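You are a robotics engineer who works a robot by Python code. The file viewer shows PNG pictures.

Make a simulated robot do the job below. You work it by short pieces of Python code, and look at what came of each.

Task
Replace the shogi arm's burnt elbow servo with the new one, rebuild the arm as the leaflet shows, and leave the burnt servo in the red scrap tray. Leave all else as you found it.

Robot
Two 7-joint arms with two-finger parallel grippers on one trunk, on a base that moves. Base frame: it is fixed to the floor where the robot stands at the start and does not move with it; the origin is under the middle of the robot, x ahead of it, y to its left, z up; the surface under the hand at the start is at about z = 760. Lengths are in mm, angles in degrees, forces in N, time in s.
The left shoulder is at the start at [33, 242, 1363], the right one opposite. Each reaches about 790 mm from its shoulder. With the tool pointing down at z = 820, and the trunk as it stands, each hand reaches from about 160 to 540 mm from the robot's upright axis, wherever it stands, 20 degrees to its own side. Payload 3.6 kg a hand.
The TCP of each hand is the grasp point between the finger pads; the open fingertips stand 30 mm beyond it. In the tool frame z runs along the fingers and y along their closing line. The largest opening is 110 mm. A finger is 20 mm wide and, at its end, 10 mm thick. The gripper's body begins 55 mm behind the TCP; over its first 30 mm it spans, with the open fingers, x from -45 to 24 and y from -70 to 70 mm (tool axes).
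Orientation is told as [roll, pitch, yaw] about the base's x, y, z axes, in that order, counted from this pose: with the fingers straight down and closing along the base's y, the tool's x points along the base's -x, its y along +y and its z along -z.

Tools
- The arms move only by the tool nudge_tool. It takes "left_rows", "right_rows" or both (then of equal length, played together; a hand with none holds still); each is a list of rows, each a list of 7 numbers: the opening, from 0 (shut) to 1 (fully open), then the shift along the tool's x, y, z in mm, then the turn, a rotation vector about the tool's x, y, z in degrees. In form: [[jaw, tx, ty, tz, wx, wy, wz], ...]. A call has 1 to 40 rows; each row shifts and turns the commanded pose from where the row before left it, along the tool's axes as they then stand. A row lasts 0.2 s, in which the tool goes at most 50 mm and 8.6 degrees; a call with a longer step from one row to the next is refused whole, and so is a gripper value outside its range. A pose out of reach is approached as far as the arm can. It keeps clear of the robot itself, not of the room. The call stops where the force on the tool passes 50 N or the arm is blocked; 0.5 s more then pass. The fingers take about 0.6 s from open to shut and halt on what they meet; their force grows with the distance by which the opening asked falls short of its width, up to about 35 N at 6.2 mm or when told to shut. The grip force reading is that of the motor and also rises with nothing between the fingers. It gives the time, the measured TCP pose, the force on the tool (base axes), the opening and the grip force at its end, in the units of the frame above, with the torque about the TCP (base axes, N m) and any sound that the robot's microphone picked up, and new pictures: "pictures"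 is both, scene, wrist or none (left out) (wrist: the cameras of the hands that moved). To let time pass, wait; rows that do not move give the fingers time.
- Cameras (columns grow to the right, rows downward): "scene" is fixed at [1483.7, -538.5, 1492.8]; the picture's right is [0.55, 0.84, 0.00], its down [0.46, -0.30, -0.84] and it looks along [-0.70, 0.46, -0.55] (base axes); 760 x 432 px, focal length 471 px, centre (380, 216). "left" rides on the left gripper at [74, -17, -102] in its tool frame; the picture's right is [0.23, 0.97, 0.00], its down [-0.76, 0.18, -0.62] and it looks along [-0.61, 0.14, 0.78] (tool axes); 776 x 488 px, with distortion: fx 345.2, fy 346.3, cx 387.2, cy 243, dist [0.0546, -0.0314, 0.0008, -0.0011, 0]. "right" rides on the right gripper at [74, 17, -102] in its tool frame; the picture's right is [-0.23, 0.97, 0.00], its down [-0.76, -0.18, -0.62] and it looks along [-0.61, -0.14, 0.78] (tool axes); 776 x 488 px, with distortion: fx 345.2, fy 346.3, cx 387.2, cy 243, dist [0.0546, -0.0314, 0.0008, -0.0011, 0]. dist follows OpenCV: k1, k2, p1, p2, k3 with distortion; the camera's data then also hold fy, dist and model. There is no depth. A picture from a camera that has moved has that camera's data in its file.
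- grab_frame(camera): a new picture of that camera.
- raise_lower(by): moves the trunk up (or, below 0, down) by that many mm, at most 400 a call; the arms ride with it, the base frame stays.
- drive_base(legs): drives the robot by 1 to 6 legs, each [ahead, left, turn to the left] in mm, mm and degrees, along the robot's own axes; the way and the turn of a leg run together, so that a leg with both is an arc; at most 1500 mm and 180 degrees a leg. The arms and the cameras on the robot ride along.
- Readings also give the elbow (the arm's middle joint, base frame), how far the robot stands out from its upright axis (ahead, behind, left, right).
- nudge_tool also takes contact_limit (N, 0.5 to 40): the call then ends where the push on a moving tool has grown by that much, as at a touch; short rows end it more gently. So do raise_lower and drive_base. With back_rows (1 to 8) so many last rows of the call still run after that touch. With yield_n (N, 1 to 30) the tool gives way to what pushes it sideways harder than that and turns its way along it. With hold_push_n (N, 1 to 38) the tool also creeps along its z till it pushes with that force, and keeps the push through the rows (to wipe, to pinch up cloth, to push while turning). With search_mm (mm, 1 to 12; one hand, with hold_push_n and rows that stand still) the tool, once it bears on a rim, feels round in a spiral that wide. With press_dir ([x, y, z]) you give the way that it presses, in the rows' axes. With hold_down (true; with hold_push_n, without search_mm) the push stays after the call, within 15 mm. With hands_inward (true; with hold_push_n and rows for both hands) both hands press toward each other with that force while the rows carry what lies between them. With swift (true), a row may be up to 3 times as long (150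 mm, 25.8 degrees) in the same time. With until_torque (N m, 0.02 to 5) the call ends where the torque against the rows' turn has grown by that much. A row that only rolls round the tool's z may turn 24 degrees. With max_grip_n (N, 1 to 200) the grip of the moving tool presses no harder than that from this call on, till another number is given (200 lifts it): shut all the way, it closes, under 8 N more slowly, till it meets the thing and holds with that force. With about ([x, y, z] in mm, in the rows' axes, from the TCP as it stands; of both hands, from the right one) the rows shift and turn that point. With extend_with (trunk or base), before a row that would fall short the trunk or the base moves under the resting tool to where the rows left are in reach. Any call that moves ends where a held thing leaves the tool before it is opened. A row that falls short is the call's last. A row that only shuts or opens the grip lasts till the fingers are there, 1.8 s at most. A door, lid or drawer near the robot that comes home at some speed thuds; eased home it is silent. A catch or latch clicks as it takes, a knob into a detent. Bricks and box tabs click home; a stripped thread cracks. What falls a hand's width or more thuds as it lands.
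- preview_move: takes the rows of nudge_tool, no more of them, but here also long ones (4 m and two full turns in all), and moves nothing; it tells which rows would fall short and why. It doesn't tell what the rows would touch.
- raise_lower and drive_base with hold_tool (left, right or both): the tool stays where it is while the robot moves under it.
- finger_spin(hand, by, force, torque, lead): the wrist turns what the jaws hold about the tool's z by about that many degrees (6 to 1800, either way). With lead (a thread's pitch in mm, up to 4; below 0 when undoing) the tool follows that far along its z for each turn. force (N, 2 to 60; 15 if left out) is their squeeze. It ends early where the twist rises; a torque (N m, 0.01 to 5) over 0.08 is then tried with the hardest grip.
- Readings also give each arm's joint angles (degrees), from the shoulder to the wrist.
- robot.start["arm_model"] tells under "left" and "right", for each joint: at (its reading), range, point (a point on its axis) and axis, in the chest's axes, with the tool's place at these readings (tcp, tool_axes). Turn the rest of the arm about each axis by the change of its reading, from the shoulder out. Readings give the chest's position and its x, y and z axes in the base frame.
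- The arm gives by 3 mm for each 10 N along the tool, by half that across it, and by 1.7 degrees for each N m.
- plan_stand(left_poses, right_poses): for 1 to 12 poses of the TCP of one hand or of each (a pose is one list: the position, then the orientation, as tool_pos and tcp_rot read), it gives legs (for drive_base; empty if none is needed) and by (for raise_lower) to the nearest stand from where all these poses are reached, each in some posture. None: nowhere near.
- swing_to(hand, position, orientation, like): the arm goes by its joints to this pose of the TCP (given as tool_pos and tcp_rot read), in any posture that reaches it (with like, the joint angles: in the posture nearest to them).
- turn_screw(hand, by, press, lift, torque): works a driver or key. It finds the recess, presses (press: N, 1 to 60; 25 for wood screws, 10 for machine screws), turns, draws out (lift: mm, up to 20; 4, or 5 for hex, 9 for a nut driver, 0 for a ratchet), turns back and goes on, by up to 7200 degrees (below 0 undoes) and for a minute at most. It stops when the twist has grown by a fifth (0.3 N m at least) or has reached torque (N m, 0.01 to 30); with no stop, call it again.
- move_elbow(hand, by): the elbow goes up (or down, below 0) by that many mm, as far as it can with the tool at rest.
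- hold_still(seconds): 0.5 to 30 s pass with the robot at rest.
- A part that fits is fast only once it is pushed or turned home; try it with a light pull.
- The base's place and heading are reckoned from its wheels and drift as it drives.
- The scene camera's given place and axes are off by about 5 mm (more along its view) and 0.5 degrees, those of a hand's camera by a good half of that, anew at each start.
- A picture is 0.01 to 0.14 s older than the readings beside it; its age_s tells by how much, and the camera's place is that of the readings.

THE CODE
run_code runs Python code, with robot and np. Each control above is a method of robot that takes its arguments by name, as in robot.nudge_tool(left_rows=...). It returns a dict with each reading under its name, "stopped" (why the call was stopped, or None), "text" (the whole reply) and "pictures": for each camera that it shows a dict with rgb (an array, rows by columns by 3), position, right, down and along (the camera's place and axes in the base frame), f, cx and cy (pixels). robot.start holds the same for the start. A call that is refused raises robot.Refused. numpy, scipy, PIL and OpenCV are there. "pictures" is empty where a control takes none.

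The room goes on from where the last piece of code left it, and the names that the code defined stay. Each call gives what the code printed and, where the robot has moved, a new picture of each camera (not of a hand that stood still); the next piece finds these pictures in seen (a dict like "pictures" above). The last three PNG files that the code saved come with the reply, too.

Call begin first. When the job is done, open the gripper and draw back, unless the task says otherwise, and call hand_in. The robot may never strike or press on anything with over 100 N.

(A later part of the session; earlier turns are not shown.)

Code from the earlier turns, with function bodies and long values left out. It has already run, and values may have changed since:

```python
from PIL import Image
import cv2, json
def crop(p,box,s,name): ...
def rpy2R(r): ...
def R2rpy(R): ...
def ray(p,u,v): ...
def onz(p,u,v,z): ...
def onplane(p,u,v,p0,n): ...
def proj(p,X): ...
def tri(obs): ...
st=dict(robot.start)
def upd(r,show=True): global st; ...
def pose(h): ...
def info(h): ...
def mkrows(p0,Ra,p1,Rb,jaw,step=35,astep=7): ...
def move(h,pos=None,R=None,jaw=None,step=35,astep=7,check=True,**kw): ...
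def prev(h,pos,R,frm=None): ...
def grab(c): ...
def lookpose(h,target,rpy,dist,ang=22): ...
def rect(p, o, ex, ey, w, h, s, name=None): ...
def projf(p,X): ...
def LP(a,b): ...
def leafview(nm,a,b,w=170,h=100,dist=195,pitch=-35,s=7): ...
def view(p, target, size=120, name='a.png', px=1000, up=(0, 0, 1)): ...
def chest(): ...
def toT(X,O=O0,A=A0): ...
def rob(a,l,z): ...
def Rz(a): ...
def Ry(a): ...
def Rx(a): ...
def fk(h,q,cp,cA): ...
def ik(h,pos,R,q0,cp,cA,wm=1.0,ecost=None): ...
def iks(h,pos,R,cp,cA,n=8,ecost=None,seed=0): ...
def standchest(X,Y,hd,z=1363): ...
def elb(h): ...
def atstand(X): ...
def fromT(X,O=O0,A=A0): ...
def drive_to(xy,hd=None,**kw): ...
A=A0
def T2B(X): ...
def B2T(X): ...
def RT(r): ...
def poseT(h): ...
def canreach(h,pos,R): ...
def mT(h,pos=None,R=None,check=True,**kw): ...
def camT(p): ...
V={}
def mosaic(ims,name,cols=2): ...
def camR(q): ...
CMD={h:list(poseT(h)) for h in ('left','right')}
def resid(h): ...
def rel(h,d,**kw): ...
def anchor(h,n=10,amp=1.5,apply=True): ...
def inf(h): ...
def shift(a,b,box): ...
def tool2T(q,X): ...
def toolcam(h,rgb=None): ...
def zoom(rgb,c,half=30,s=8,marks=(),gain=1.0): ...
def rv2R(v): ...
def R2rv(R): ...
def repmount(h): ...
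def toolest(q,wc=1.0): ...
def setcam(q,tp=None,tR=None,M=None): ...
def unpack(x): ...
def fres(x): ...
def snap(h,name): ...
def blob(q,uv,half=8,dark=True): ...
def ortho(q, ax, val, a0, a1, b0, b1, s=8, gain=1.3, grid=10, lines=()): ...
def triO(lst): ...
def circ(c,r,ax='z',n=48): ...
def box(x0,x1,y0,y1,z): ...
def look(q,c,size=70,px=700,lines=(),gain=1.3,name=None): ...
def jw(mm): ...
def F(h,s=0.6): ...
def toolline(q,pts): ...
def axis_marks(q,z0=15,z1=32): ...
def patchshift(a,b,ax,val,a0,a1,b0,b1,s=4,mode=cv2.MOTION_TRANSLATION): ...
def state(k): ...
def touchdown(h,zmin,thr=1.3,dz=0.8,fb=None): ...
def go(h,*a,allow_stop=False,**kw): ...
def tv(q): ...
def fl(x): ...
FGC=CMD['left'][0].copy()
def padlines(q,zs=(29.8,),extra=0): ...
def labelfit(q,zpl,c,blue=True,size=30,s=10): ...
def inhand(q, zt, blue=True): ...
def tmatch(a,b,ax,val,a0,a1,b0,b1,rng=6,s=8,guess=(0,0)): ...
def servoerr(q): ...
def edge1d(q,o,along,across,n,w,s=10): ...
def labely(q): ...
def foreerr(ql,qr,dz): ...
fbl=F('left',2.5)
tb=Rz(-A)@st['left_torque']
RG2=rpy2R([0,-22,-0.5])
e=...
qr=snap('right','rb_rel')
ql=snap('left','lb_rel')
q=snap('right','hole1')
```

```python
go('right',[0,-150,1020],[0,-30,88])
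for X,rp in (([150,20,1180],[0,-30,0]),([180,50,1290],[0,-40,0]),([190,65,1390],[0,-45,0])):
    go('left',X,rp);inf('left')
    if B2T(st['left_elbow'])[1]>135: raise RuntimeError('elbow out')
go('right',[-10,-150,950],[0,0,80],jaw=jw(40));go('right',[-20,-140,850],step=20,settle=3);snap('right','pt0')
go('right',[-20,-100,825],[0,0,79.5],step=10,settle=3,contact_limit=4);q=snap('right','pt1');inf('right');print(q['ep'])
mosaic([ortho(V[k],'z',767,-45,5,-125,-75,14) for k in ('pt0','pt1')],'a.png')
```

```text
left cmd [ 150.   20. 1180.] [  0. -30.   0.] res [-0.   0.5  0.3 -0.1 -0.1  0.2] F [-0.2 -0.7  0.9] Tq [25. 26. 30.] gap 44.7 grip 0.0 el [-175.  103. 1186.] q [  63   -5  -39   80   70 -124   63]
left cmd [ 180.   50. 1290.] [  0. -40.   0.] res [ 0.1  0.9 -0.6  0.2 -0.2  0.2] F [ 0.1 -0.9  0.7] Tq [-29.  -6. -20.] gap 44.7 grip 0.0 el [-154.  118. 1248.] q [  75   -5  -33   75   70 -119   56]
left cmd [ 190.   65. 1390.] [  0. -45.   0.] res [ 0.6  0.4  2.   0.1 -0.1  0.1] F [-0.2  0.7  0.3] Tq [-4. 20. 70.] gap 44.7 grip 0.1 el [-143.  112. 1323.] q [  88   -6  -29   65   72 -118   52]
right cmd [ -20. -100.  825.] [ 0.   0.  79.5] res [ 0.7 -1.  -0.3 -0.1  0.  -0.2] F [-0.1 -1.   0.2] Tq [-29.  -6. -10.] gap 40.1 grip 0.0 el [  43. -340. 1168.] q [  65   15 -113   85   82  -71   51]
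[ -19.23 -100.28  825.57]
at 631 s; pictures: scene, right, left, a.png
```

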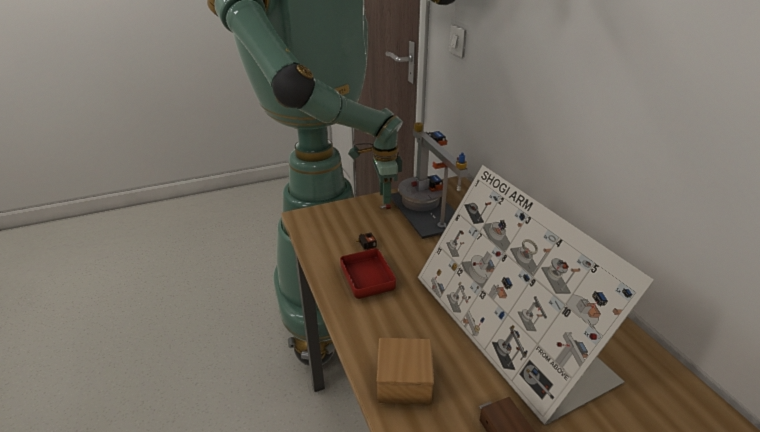

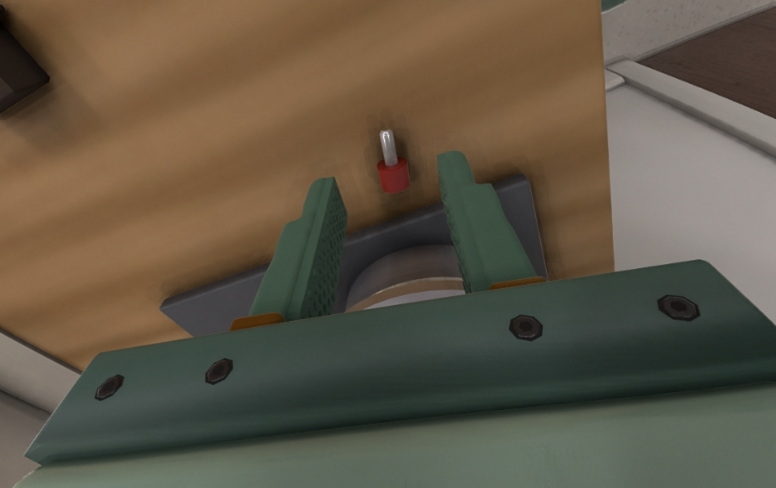

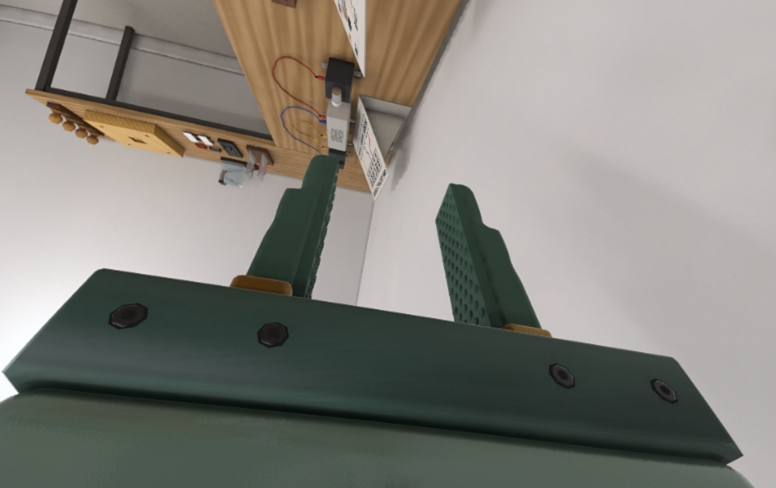

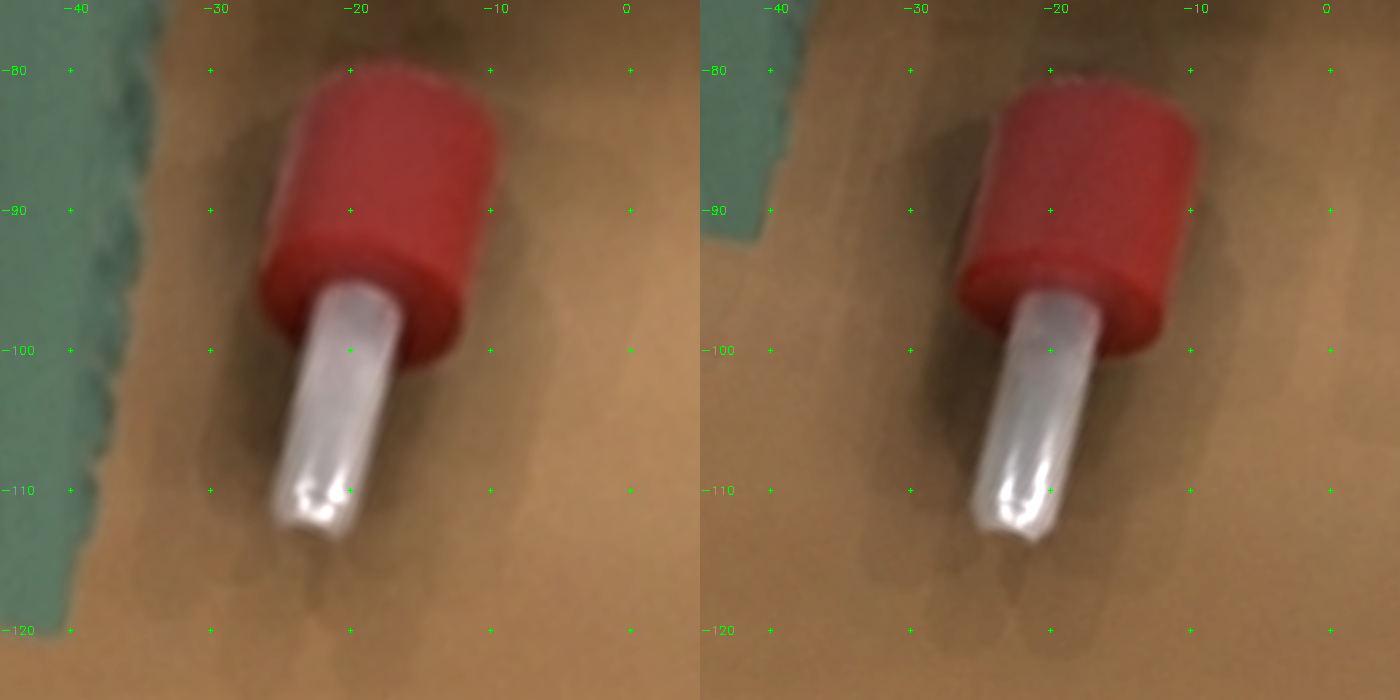

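```python
RP=rpy2R([0,0,78.4])
go('right',[-18.4,-89.5,805],RP,jaw=jw(26),step=8,settle=2,contact_limit=3)
go('right',[-18.4,-89.5,791.6],step=4,settle=3,contact_limit=3);q=snap('right','pt2');inf('right');print(q['ep'],F('right',1))
def pinview(q,zax,s=12):
    return ortho(inhand(q,0),'z',1000-zax,-22,22,-35,35,s,1.6,grid=5)
Image.fromarray(pinview(q,q['ep'][2]-767)).save('a.png')
```

```text
right cmd [-18.4 -89.5 791.6] [ 0.   0.  78.4] res [-0.2 -1.8  0.9  0.2 -0.1 -0. ] F [-0.1  0.5  0.7] Tq [0. 0. 0.] gap 26.3 grip 0.0 el [  23. -325. 1148.] q [  61   11 -112   76   80  -68   47]
[-18.4  -90.73 792.  ] [-0.53  0.09 -0.3 ]
at 635 s; pictures: scene, right, a.png
```

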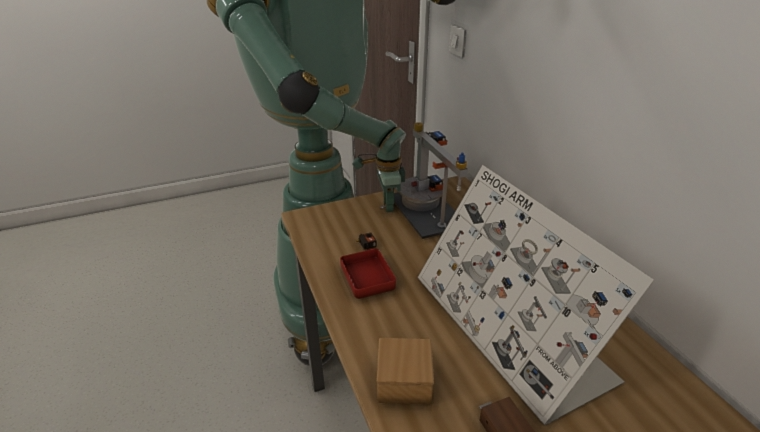

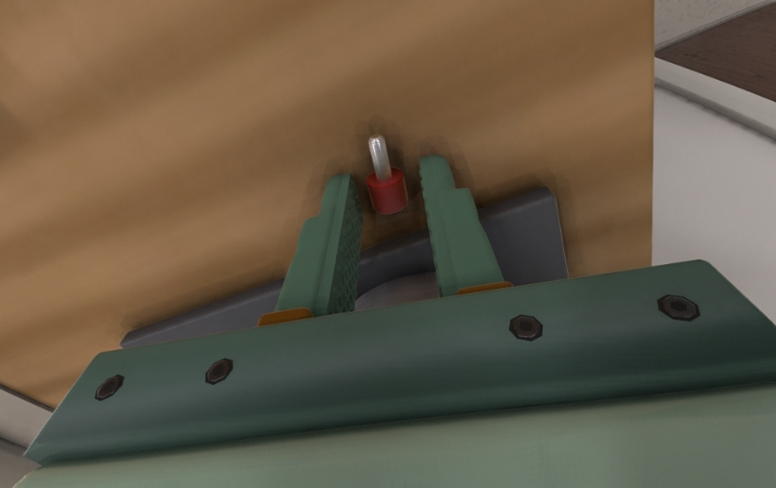

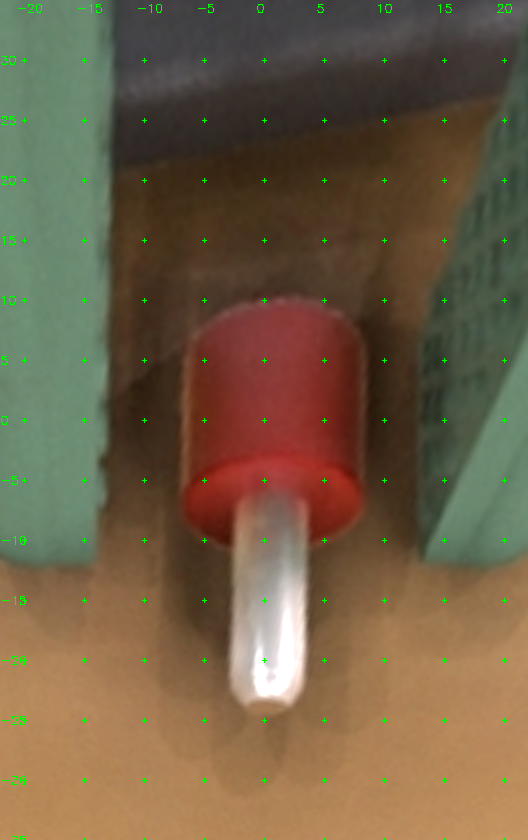

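```python
rel('right',[0.6,0,-0.7],settle=2);print(F('right',1))
go('right',jaw=0,settle=7,max_grip_n=8);inf('right');snap('right','pt_grip');ZG=CMD['right'][0][2]
rel('right',[0,0,5],step=2,settle=2);snap('right','pt_up');inf('right')
go('right',[-5,-210,ZG+5],step=8,settle=2);snap('right','pt_mv');inf('right')
for k in ('pt_up','pt_mv'): print(shift(V['pt_grip'],V[k],(372,170,405,212)))
mosaic([pinview(V[k],24.3) for k in ('pt_grip','pt_up','pt_mv')],'a.png',3)
```

```text
[-0.21 -0.45 -0.8 ]
right cmd [-17.8 -89.5 790.9] [ 0.   0.  78.4] res [ 0.2 -0.9  0.2  0.1 -0.  -0. ] F [0.  0.  0.6] Tq [-31.   3. -20.] gap 14.3 grip 8.6 el [  21. -327. 1148.] q [  61   11 -112   75   80  -68   46]
right cmd [-17.8 -89.5 795.9] [ 0.   0.  78.4] res [ 0.9 -1.4 -0.2  0.1 -0.  -0. ] F [ 1.2 -0.4  0.9] Tq [-22.   6. -30.] gap 14.3 grip 9.0 el [  27. -326. 1150.] q [  61   11 -112   76   80  -68   47]
right cmd [  -5.  -210.   795.9] [ 0.   0.  78.4] res [ 1.4 -1.   0.4  0.2 -0.  -0. ] F [-0.1 -0.  -1. ] Tq [-18.  37.   0.] gap 14.3 grip 9.3 el [  51. -432. 1170.] q [  62   31 -116   95   70  -64   49]
(array([-0.02, -0.1 ], dtype=float32), 0.9899269422144128)
(array([ 0.06, -0.12], dtype=float32), 0.9760987244968393)
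at 645 s; pictures: scene, right, a.png
```

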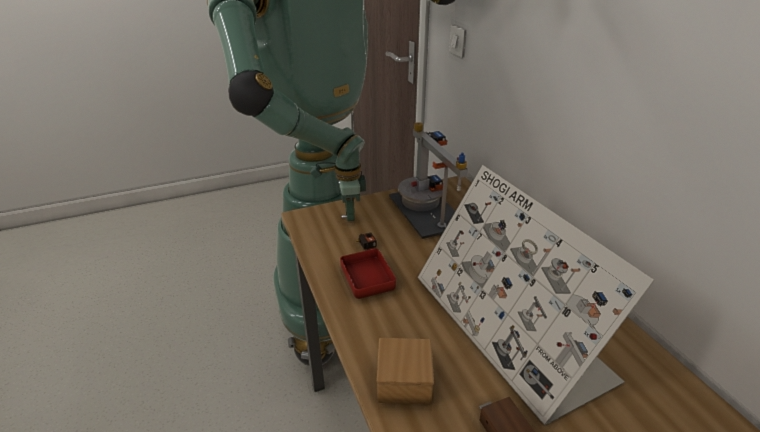

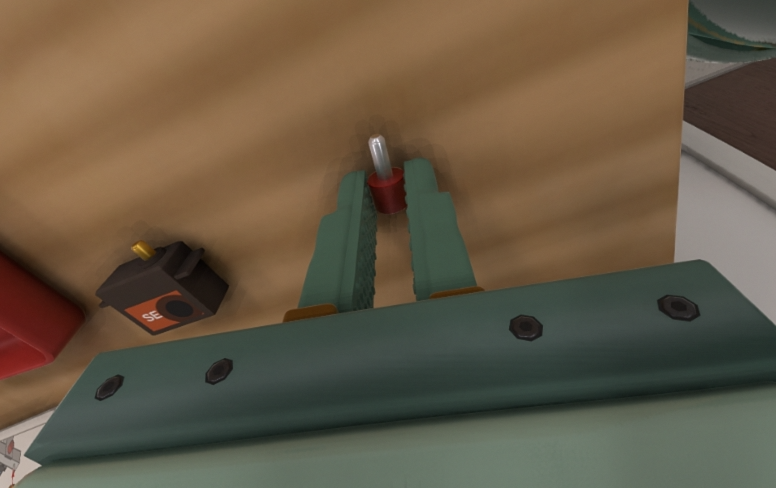

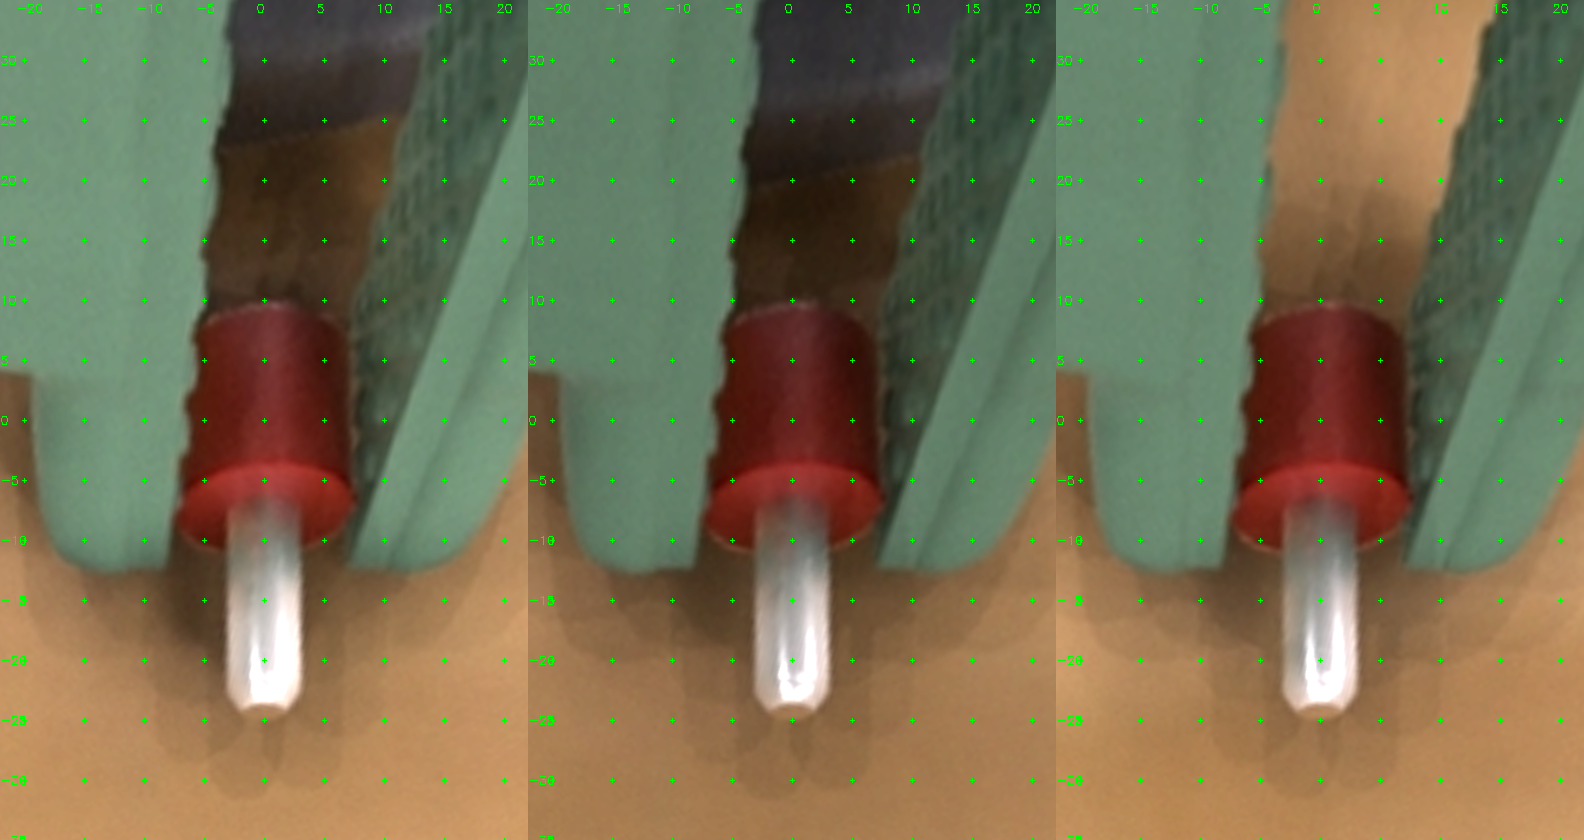

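```python
for yaw in (140,205,270):
    go('right',None,[0,0,yaw],astep=4,settle=1);q=snap('right','pt_r');print(yaw,shift(V['pt_grip'],q,(372,170,405,212)),st['right_finger_gap'],q['ep'])
inf('right')
fb=F('right',1.5)
go('right',[-5,-210,ZG+1.2],step=1.5,settle=2,contact_limit=3)
print(touchdown('right',ZG-0.5,thr=1.5,dz=0.55,fb=fb));q=snap('right','pt_dn');print(q['ep'])
go('right',jaw=jw(19),settle=4);go('right',jaw=jw(30),settle=3);q=snap('right','pt_rel')
rel('right',[0,0,28],step=6)
for yaw in (205,140,90): go('right',None,[0,0,yaw],astep=7)
rel('right',[0,0,0],settle=3);q=snap('right','pt3');inf('right');print(q['ep'])
Image.fromarray(ortho(q,'z',767,-30,20,-235,-175,14,grid=5)).save('a.png')
```

```text
140 (array([ 0.73, -0.07], dtype=float32), 0.8710038817196621) 14.3 [  -4.31 -210.28  795.4 ]
205 (array([ 0.07, -3.37], dtype=float32), 0.7996965752552542) 14.3 [  -4.24 -210.26  795.6 ]
270 (array([ -1.02, -13.87], dtype=float32), 0.7271641253797388) 14.3 [  -4.18 -210.56  795.33]
right cmd [  -5.  -210.   795.9] [  0.   0. -90.] res [ 0.5 -1.5 -1.2  0.1 -0.3 -0.4] F [-0.3 -0.3 -0.8] Tq [ 8. 12.  0.] gap 14.3 grip 8.6 el [  62. -405. 1189.] q [  69   27 -127   95   70  -56 -138]
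STOPPED: stopped in row 5 (right hand): the force on the tool changed by as much as was asked; the commanded pose now lies on the row's line, as far along as the tool got
CHAIN BROKEN t: 658.9
left_tool_pos: [772.8, 201.4, 1392.0]
left_tcp_rot: [0.1, -45.1, -12.4]
left_force: [0.3, -0.8, -0.2]
left_mean force: [0.05, 0.34, 0.21]
left_torque: [0.0, -0.01, 0.04]
left_finger_gap: 44.7
left_grip_force: 0.1
left_joint angles: [88.0, -6.3, -28.9, 64.8, 71.6, -117.7, 52.6]
left_elbow: [457.1, 317.5, 1323.1]
right_tool_pos: [524.4, -26.4, 791.5]
right_tcp_rot: [0.2, 0.1, -102.7]
right_force: [-1.7, -0.3, 1.0]
right_mean force: [0.22, -0.97, 2.02]
right_torque: [0.05, 0.01, 0.01]
right_finger_gap: 14.3
right_grip_force: 8.8
right_joint angles: [68.4, 27.1, -126.9, 94.2, 70.2, -56.1, -138.9]
right_elbow: [546.3, -228.6, 1187.8]
right joints allow a turn about the tool's z of: [330.0, -40.0]
trunk travel left (down, up): [-437.0, 326.0]
robot x, y, heading: [166.1, 45.5, 15.0]
stands out: [662.0, 321.0, 301.0, 440.0]
chest position: [188.4, 49.2, 1323.4]
chest axes: [[0.9647, 0.258, -0.0533], [-0.2583, 0.9661, 0.0], [0.0515, 0.0137, 0.9986]]
stopped in row 5 (right hand): the force on the tool changed by as much as was asked; the commanded pose now lies on the row's line, as far along as the tool got
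Traceback (most recent call last):
  File "code77", line 6, in <module>
    go('right',[-5,-210,ZG+1.2],step=1.5,settle=2,contact_limit=3)
    ~~^^^^^^^^^^^^^^^^^^^^^^^^^^^^^^^^^^^^^^^^^^^^^^^^^^^^^^^^^^^^
  File "code50", line 5, in go
    if r['stopped'] and not allow_stop: raise RuntimeError('stopped: '+r['stopped'])
                                        ^^^^^^^^^^^^^^^^^^^^^^^^^^^^^^^^^^^^^^^^^^^^
RuntimeError: stopped: stopped in row 5 (right hand): the force on the tool changed by as much as was asked; the commanded pose now lies on the row's line, as far along as the tool got
at 659 s; pictures: scene, right
```

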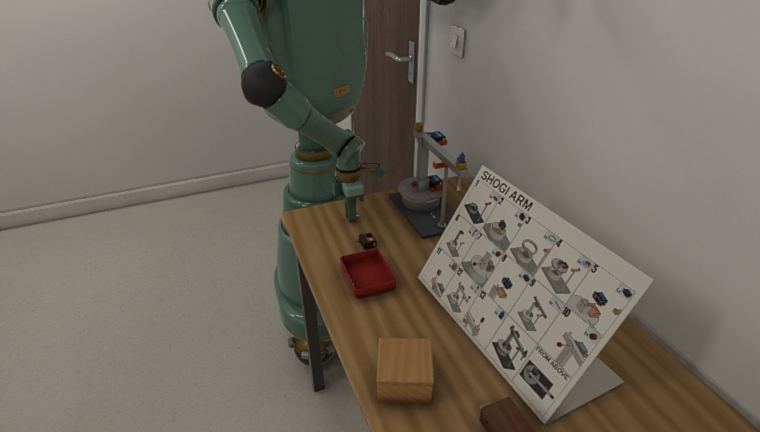

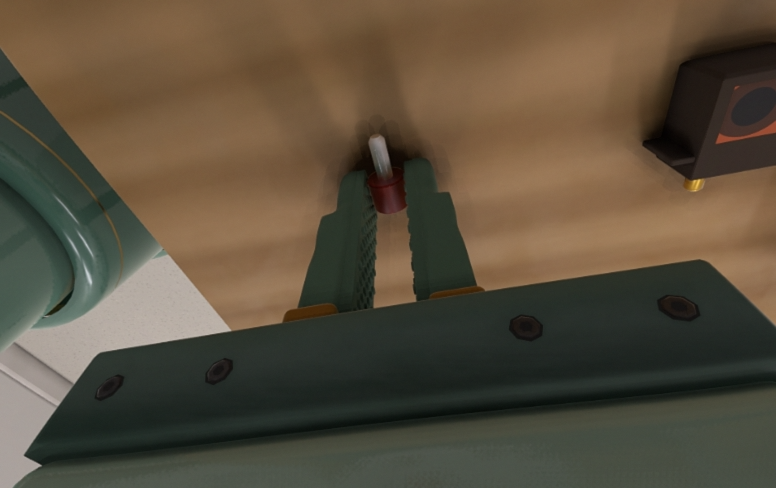

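```python
CMD['right']=[np.array([-5,-210,ZG+0.8]),rpy2R([0,0,270])]
print(F('right',1))
go('right',jaw=jw(19),settle=4);go('right',jaw=jw(30),settle=3);q=snap('right','pt_rel')
rel('right',[0,0,28],step=6)
for yaw in (205,140,90): go('right',None,[0,0,yaw],astep=7)
anchor('right',10)
go('right',[-5,-210,818],[0,0,90],settle=3);q=snap('right','pt3');inf('right');print(q['ep'])
Image.fromarray(ortho(q,'z',767,-30,20,-235,-175,14,grid=5)).save('a.png')
```

```text
[0.1  0.02 1.2 ]
anchor mean [ 0.44 -0.79 -0.42 -0.02 -0.06 -0.37] sd [0.62 0.7  0.28 0.11 0.08 0.15]
right cmd [  -5. -210.  818.] [ 0.  0. 90.] res [ 0.1  0.7  0.3  0.1 -0.1 -0.4] F [1.1 0.7 0.6] Tq [ 12.  -8. -10.] gap 29.9 grip 0.0 el [  38. -462. 1150.] q [  54   36 -102  100   71  -76   36]
[  -5.17 -209.48  818.37]
at 678 s; pictures: scene, right, a.png
```

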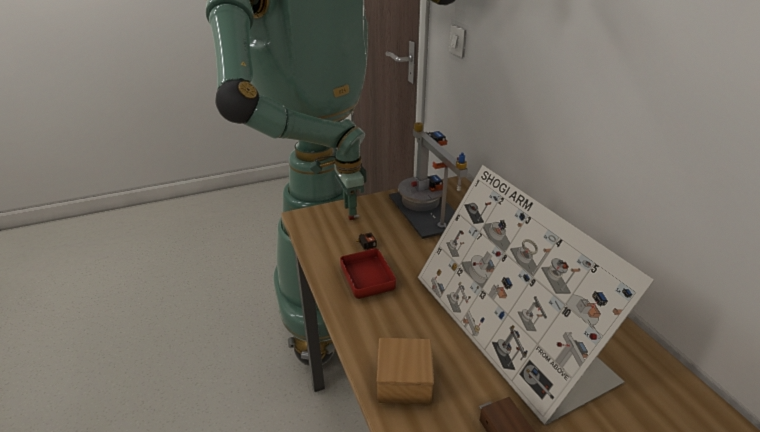

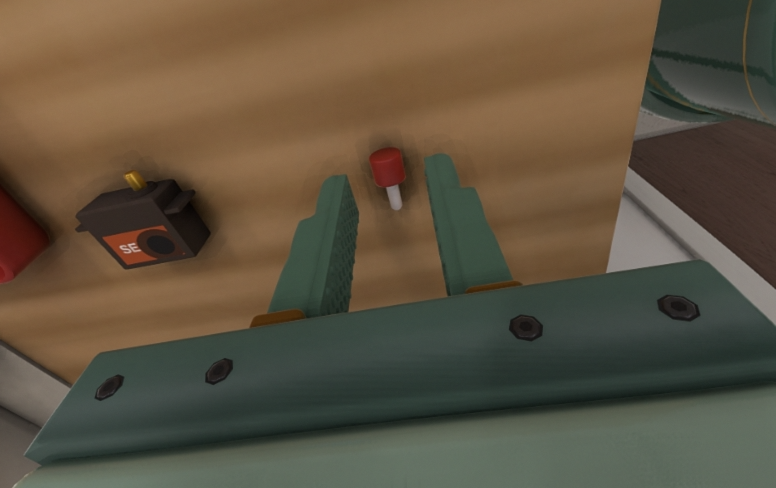

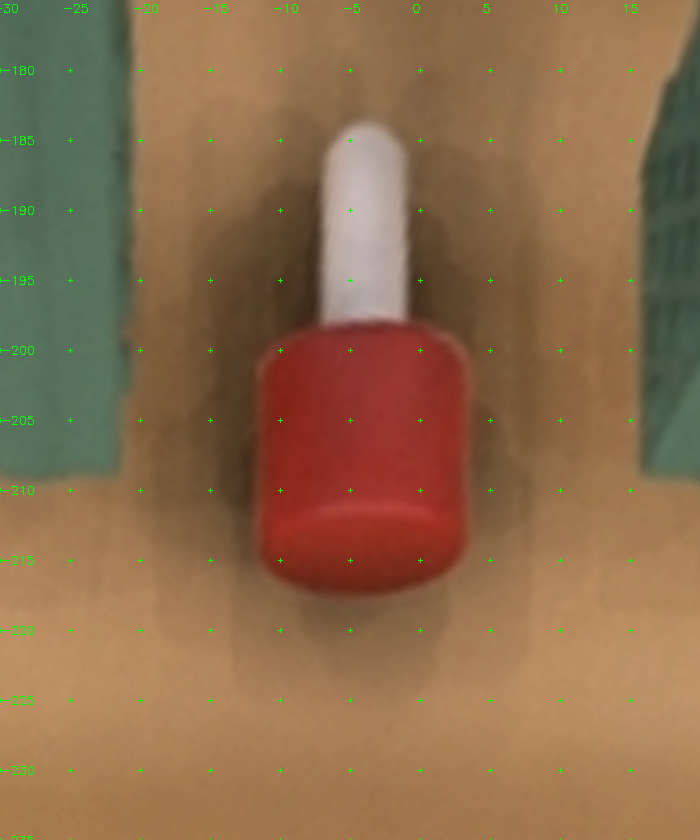

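```python
go('right',[-4.0,-210.2,791.3],[0,0,90],jaw=jw(24),step=5,settle=3,contact_limit=4);q=snap('right','pt4');print(q['ep'],F('right',1))
go('right',jaw=0,settle=7,max_grip_n=8);inf('right');q=snap('right','pg');print(q['ep']);ZAX=q['ep'][2]-767
rel('right',[0,0,6],step=2,settle=2);snap('right','pg_up')
rel('right',[0,60,4],step=10,settle=2);snap('right','pg_mv');inf('right')
mosaic([pinview(V[k],ZAX) for k in ('pg','pg_up','pg_mv')],'a.png',3);print(ZAX)
```

```text
[  -3.45 -209.79  791.77] [0.01 0.41 0.4 ]
right cmd [  -4.  -210.2  791.3] [ 0.  0. 90.] res [-0.   1.5  1.5  0.1  0.3  0. ] F [0.2 0.  1.7] Tq [31. -3. 30.] gap 14.3 grip 5.0 el [  29. -450. 1138.] q [  52   34 -102   94   69  -72   33]
[  -3.38 -209.16  792.03]
right cmd [  -4.  -150.2  801.3] [ 0.  0. 90.] res [-0.3  1.2 -1.2 -0.   0.3  0. ] F [-0.1  0.3  0.5] Tq [ 10.   2. -10.] gap 14.3 grip 5.4 el [  29. -403. 1132.] q [  54   24 -101   87   74  -76   33]
25.03284349654848
at 687 s; pictures: scene, right, a.png
```

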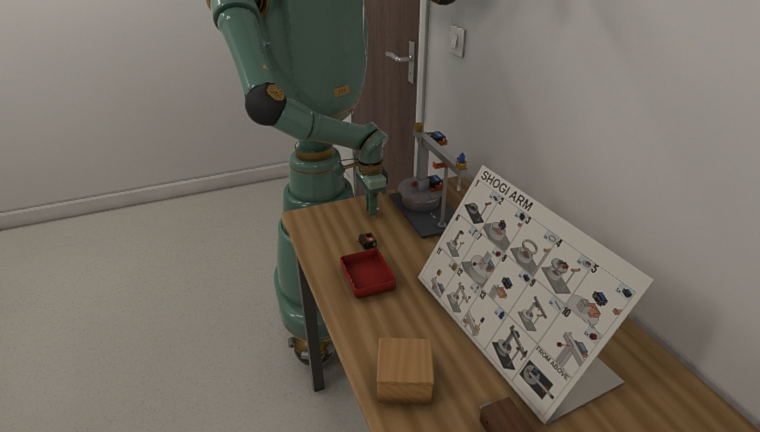

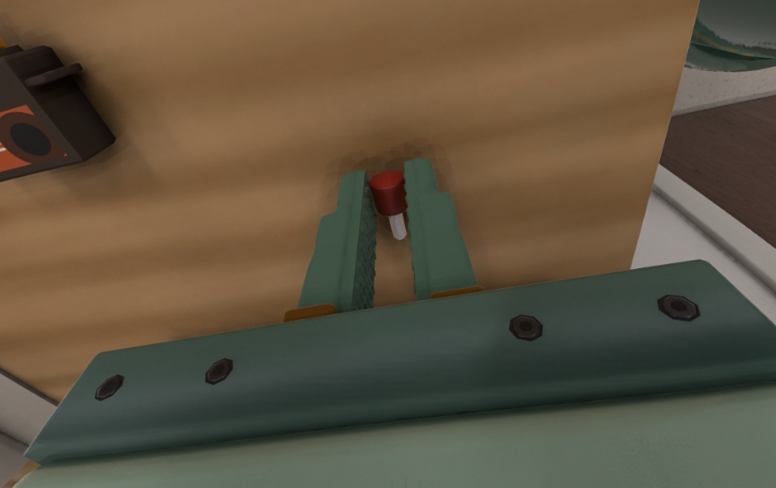

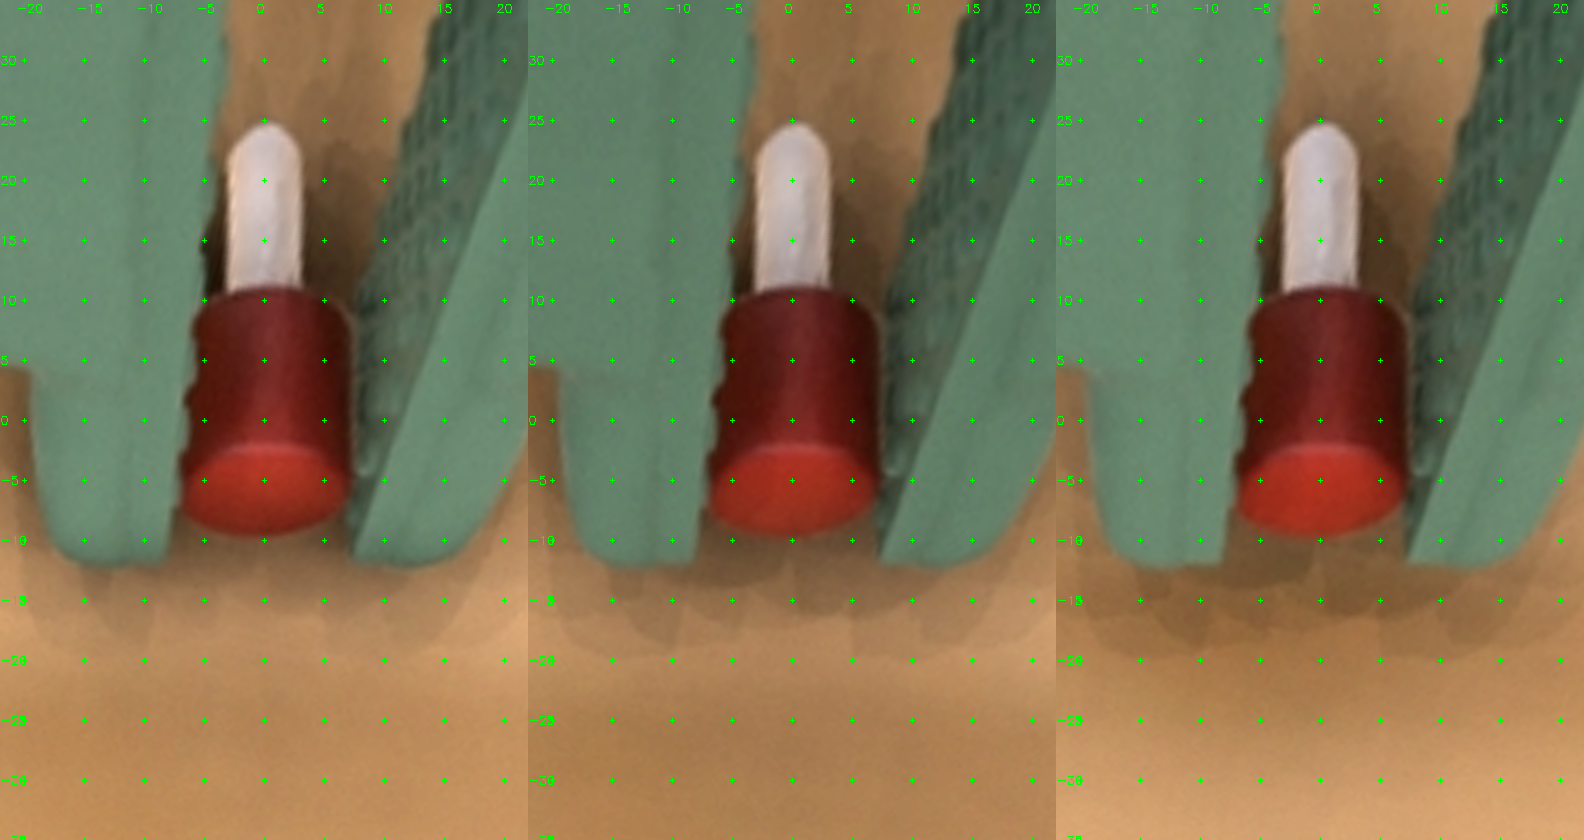

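```python
upd(robot.move_elbow(hand='right',by=40));inf('right')
for X in ([-3,-150,870],[-2,-130,940],[-2,-100,996],[-1.8,-60,996]):
    go('right',X,step=8,settle=1);q=snap('right','pg_t');print(X,st['right_finger_gap'],shift(V['pg'],q,(375,172,403,212)))
go('right',[-1.8,-41.5,996],step=4,settle=3,contact_limit=4);q=snap('right','pi0');inf('right');print(q['ep'])
def pinlines(q,zax=24.7):
    return [toolline(q,[[5.6,0,zax],[-45,0,zax]])]
def pinimg(q):
    im=ortho(q,'y',-9,-20,16,940,990,14,1.7,grid=5)
    x,z=q['ep'][0],(q['ep']+q['eR']@[-30,0,24.7])[2]
    cv2.circle(im,(int((x+20)*14),int((990-z)*14)),42,(255,255,0),1);return im
mosaic([pinimg(q),ortho(q,'z',971.2,-20,16,-50,0,14,1.7,grid=5),pinview(q,ZAX,10)],'a.png',3)
```

```text
right cmd [  -4.  -150.2  801.3] [ 0.  0. 90.] res [-0.1  1.6 -1.2  0.1  0.1  0. ] F [ 0.1 -0.1 -1. ] Tq [ 10.   2. -10.] gap 14.3 grip 5.8 el [  53. -368. 1176.] q [  66   20 -119   87   78  -63   38]
[-3, -150, 870] 14.3 (array([ 0.11, -0.4 ], dtype=float32), 0.8642763403250798)
[-2, -130, 940] 14.3 (array([-0.35, -0.98], dtype=float32), 0.8973782152788764)
[-2, -100, 996] 14.3 (array([0.12, 0.42], dtype=float32), 0.8285939965696676)
[-1.8, -60, 996] 14.3 (array([0.04, 0.38], dtype=float32), 0.8247691789807161)
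right cmd [ -1.8 -41.5 996. ] [ 0.  0. 90.] res [0.5 1.5 0.2 0.1 0.1 0. ] F [-0.3 -0.2  0.1] Tq [ 43. -11.   0.] gap 14.3 grip 5.4 el [  71. -300. 1292.] q [  90   11 -111   94  108  -82   45]
[ -1.03 -40.64 996.2 ]
at 698 s; pictures: scene, right, a.png
```

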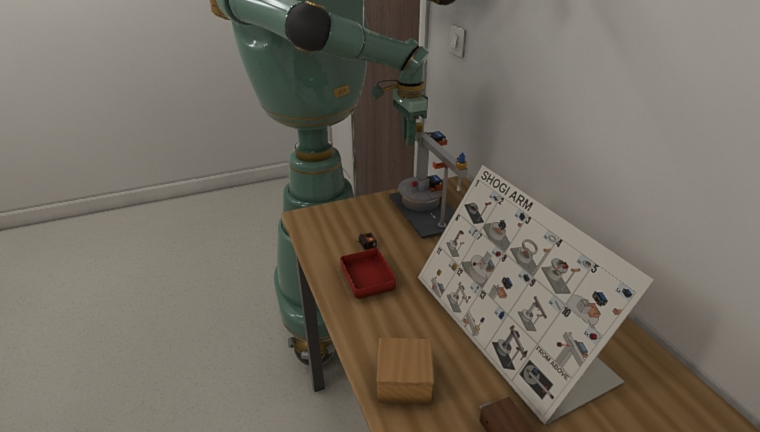

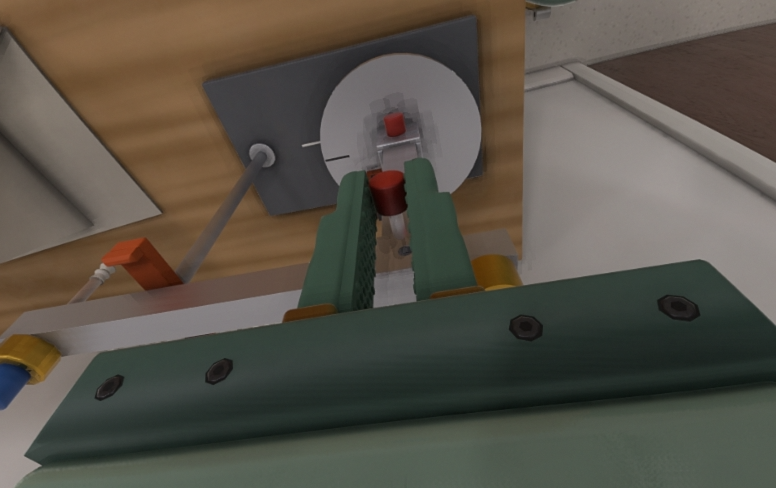

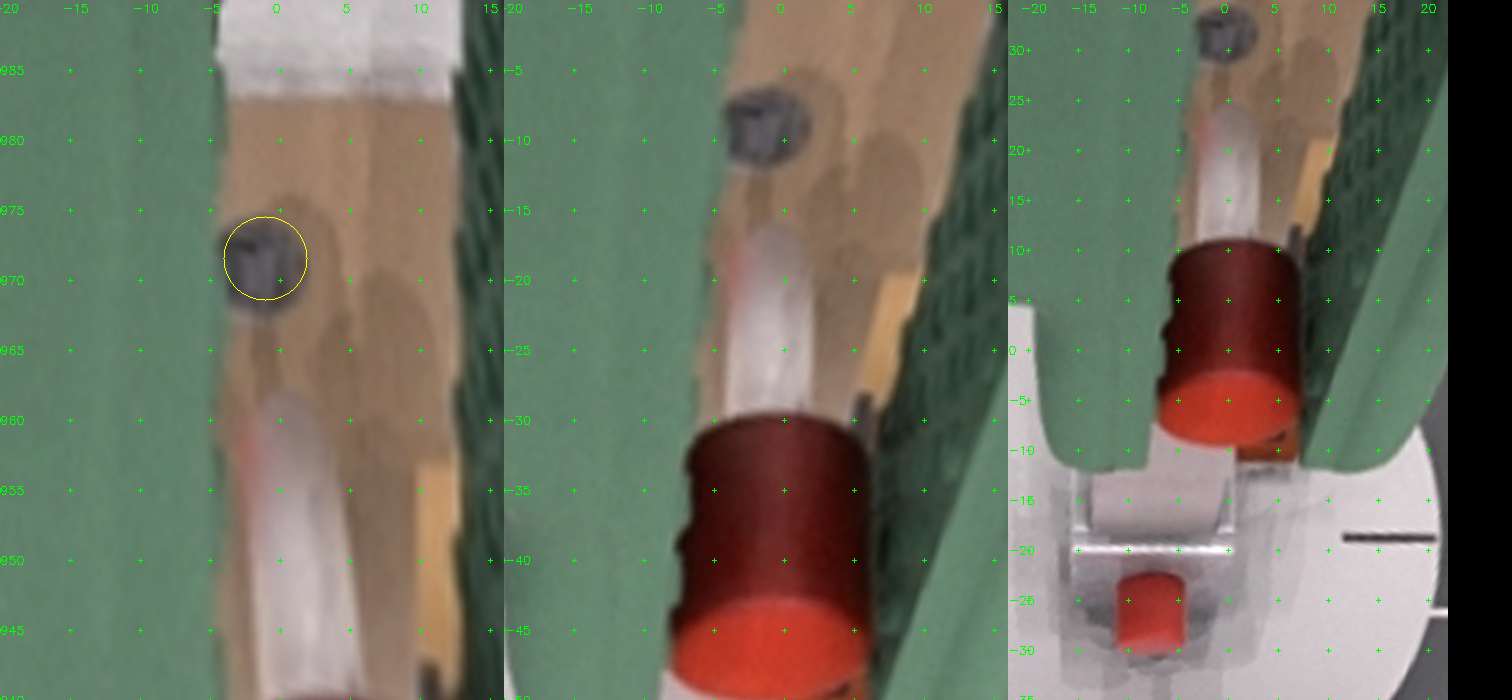

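```python
fb=F('right',3);print(fb)
go('right',[-2.5,-37,995.7],step=2,settle=2,contact_limit=4);ks=[]
for i,y in enumerate((-35.5,-34,-32.5,-31,-29.5)):
    go('right',[CMD['right'][0][0],y,CMD['right'][0][2]],step=1,settle=2,contact_limit=4);f=F('right',1.5)-fb;q=snap('right','pi_%d'%i);ks.append('pi_%d'%i);print(y,q['ep'],f)
    if f[1]<-2: break
    if abs(f[2])>1.3: rel('right',[0,0,np.clip(f[2]*0.2,-0.5,0.5)],settle=1)
mosaic([ortho(V[k],'z',971.2,-15,16,-45,10,11,1.7,grid=5) for k in ks],'a.png',5)
```

```text
[ 0.07 -0.8  -0.3 ]
-35.5 [ -2.44 -35.28 995.83] [ 0.33  0.38 -0.1 ]
-34 [ -2.76 -33.79 995.5 ] [-0.01  1.02  0.6 ]
-32.5 [ -2.58 -31.92 995.8 ] [ 0.23  0.35 -0.2 ]
-31 [ -2.29 -30.27 995.63] [ 0.79  1.09 -0.5 ]
-29.5 [ -1.85 -28.03 995.9 ] [0.31 0.47 0.5 ]
at 715 s; pictures: scene, right, a.png
```

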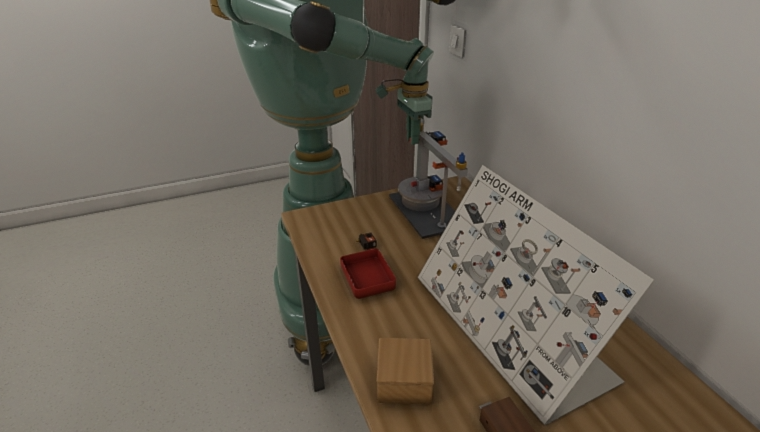

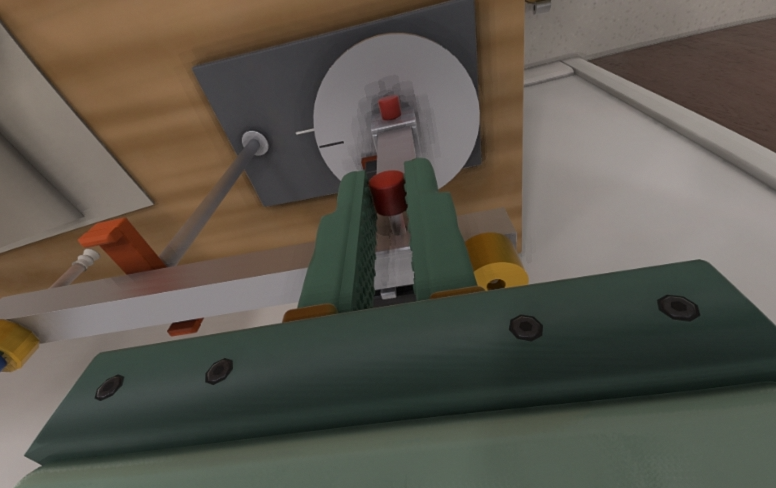

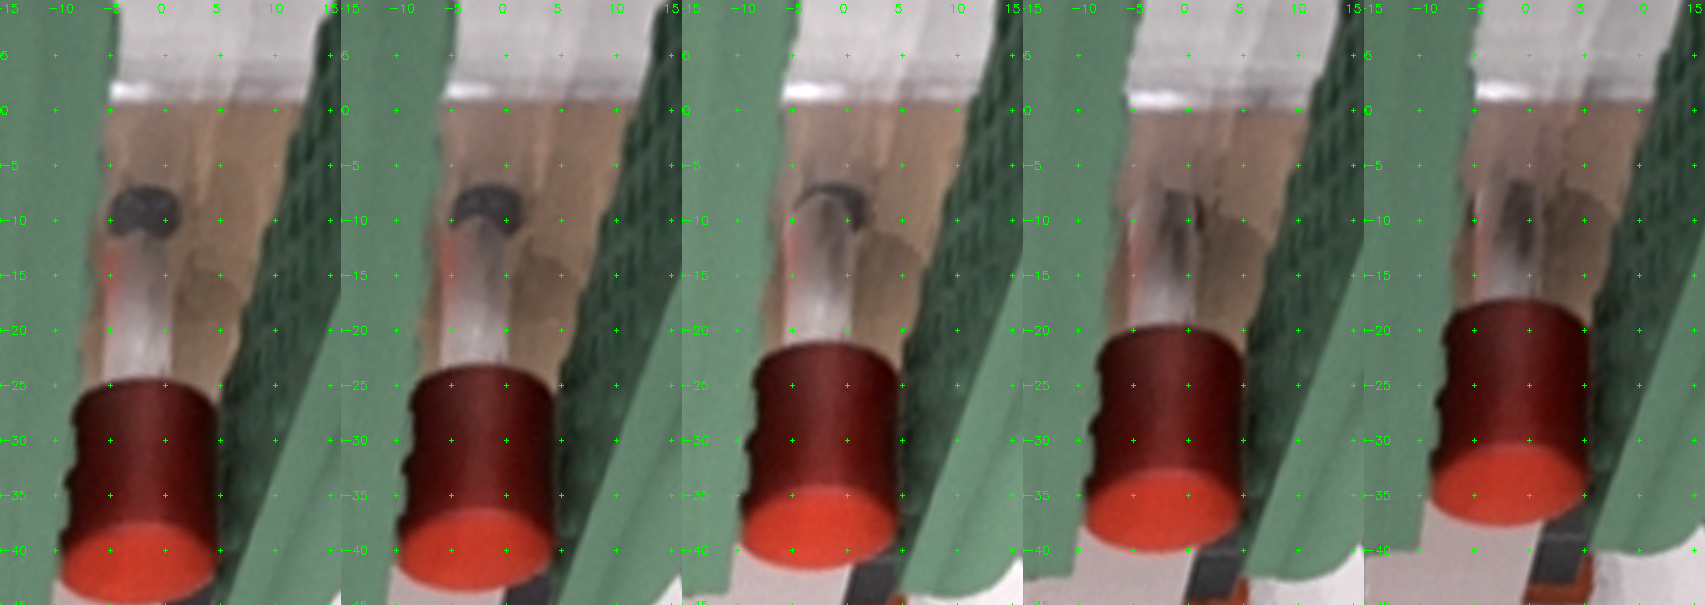

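```python
def cheeky(q):
    pr=edge1d(q,[0,-14,983],[1,0,0],[0,1,0],4,10);d=pr[:,2]/pr[:,0];k=np.where(d>(d[:10].mean()+d[-10:].mean())/2)[0][0];return -14+k/10
ks=[]
for i,y in enumerate((-28,-26.5,-25,-23.5,-22.2,-21.2)):
    go('right',[CMD['right'][0][0]+(0.2 if i==0 else 0),y,CMD['right'][0][2]],step=1,settle=2,contact_limit=4);f=F('right',1.5)-fb;q=snap('right','pj_%d'%i);ks.append('pj_%d'%i);cy=cheeky(q);print(y,q['ep'],f,'cheek',cy)
    if f[1]<-2 or cy>-6.5: break
    if abs(f[2])>1.3: rel('right',[0,0,np.clip(f[2]*0.2,-0.5,0.5)],settle=1)
mosaic([ortho(V[k],'z',971.2,-15,16,-40,10,9,1.7,grid=5) for k in ks],'a.png',6)
```

```text
-28 [ -2.28 -26.48 995.53] [0.31 0.47 1.5 ] cheek -7.2
-26.5 [ -2.06 -25.28 996.5 ] [0.01 0.92 0.6 ] cheek -6.7
-25 [ -1.69 -24.46 996.3 ] [-0.61  1.4  -0.9 ] cheek -7.7
-23.5 [ -2.33 -22.71 996.2 ] [-0.87  0.73 -0.4 ] cheek -7.8
-22.2 [ -2.01 -20.5  996.1 ] [-0.39  1.34  0.3 ] cheek -7.3
-21.2 [ -1.71 -19.96 996.3 ] [ 0.34  0.79 -0.5 ] cheek -7.4
at 730 s; pictures: scene, right, a.png
```

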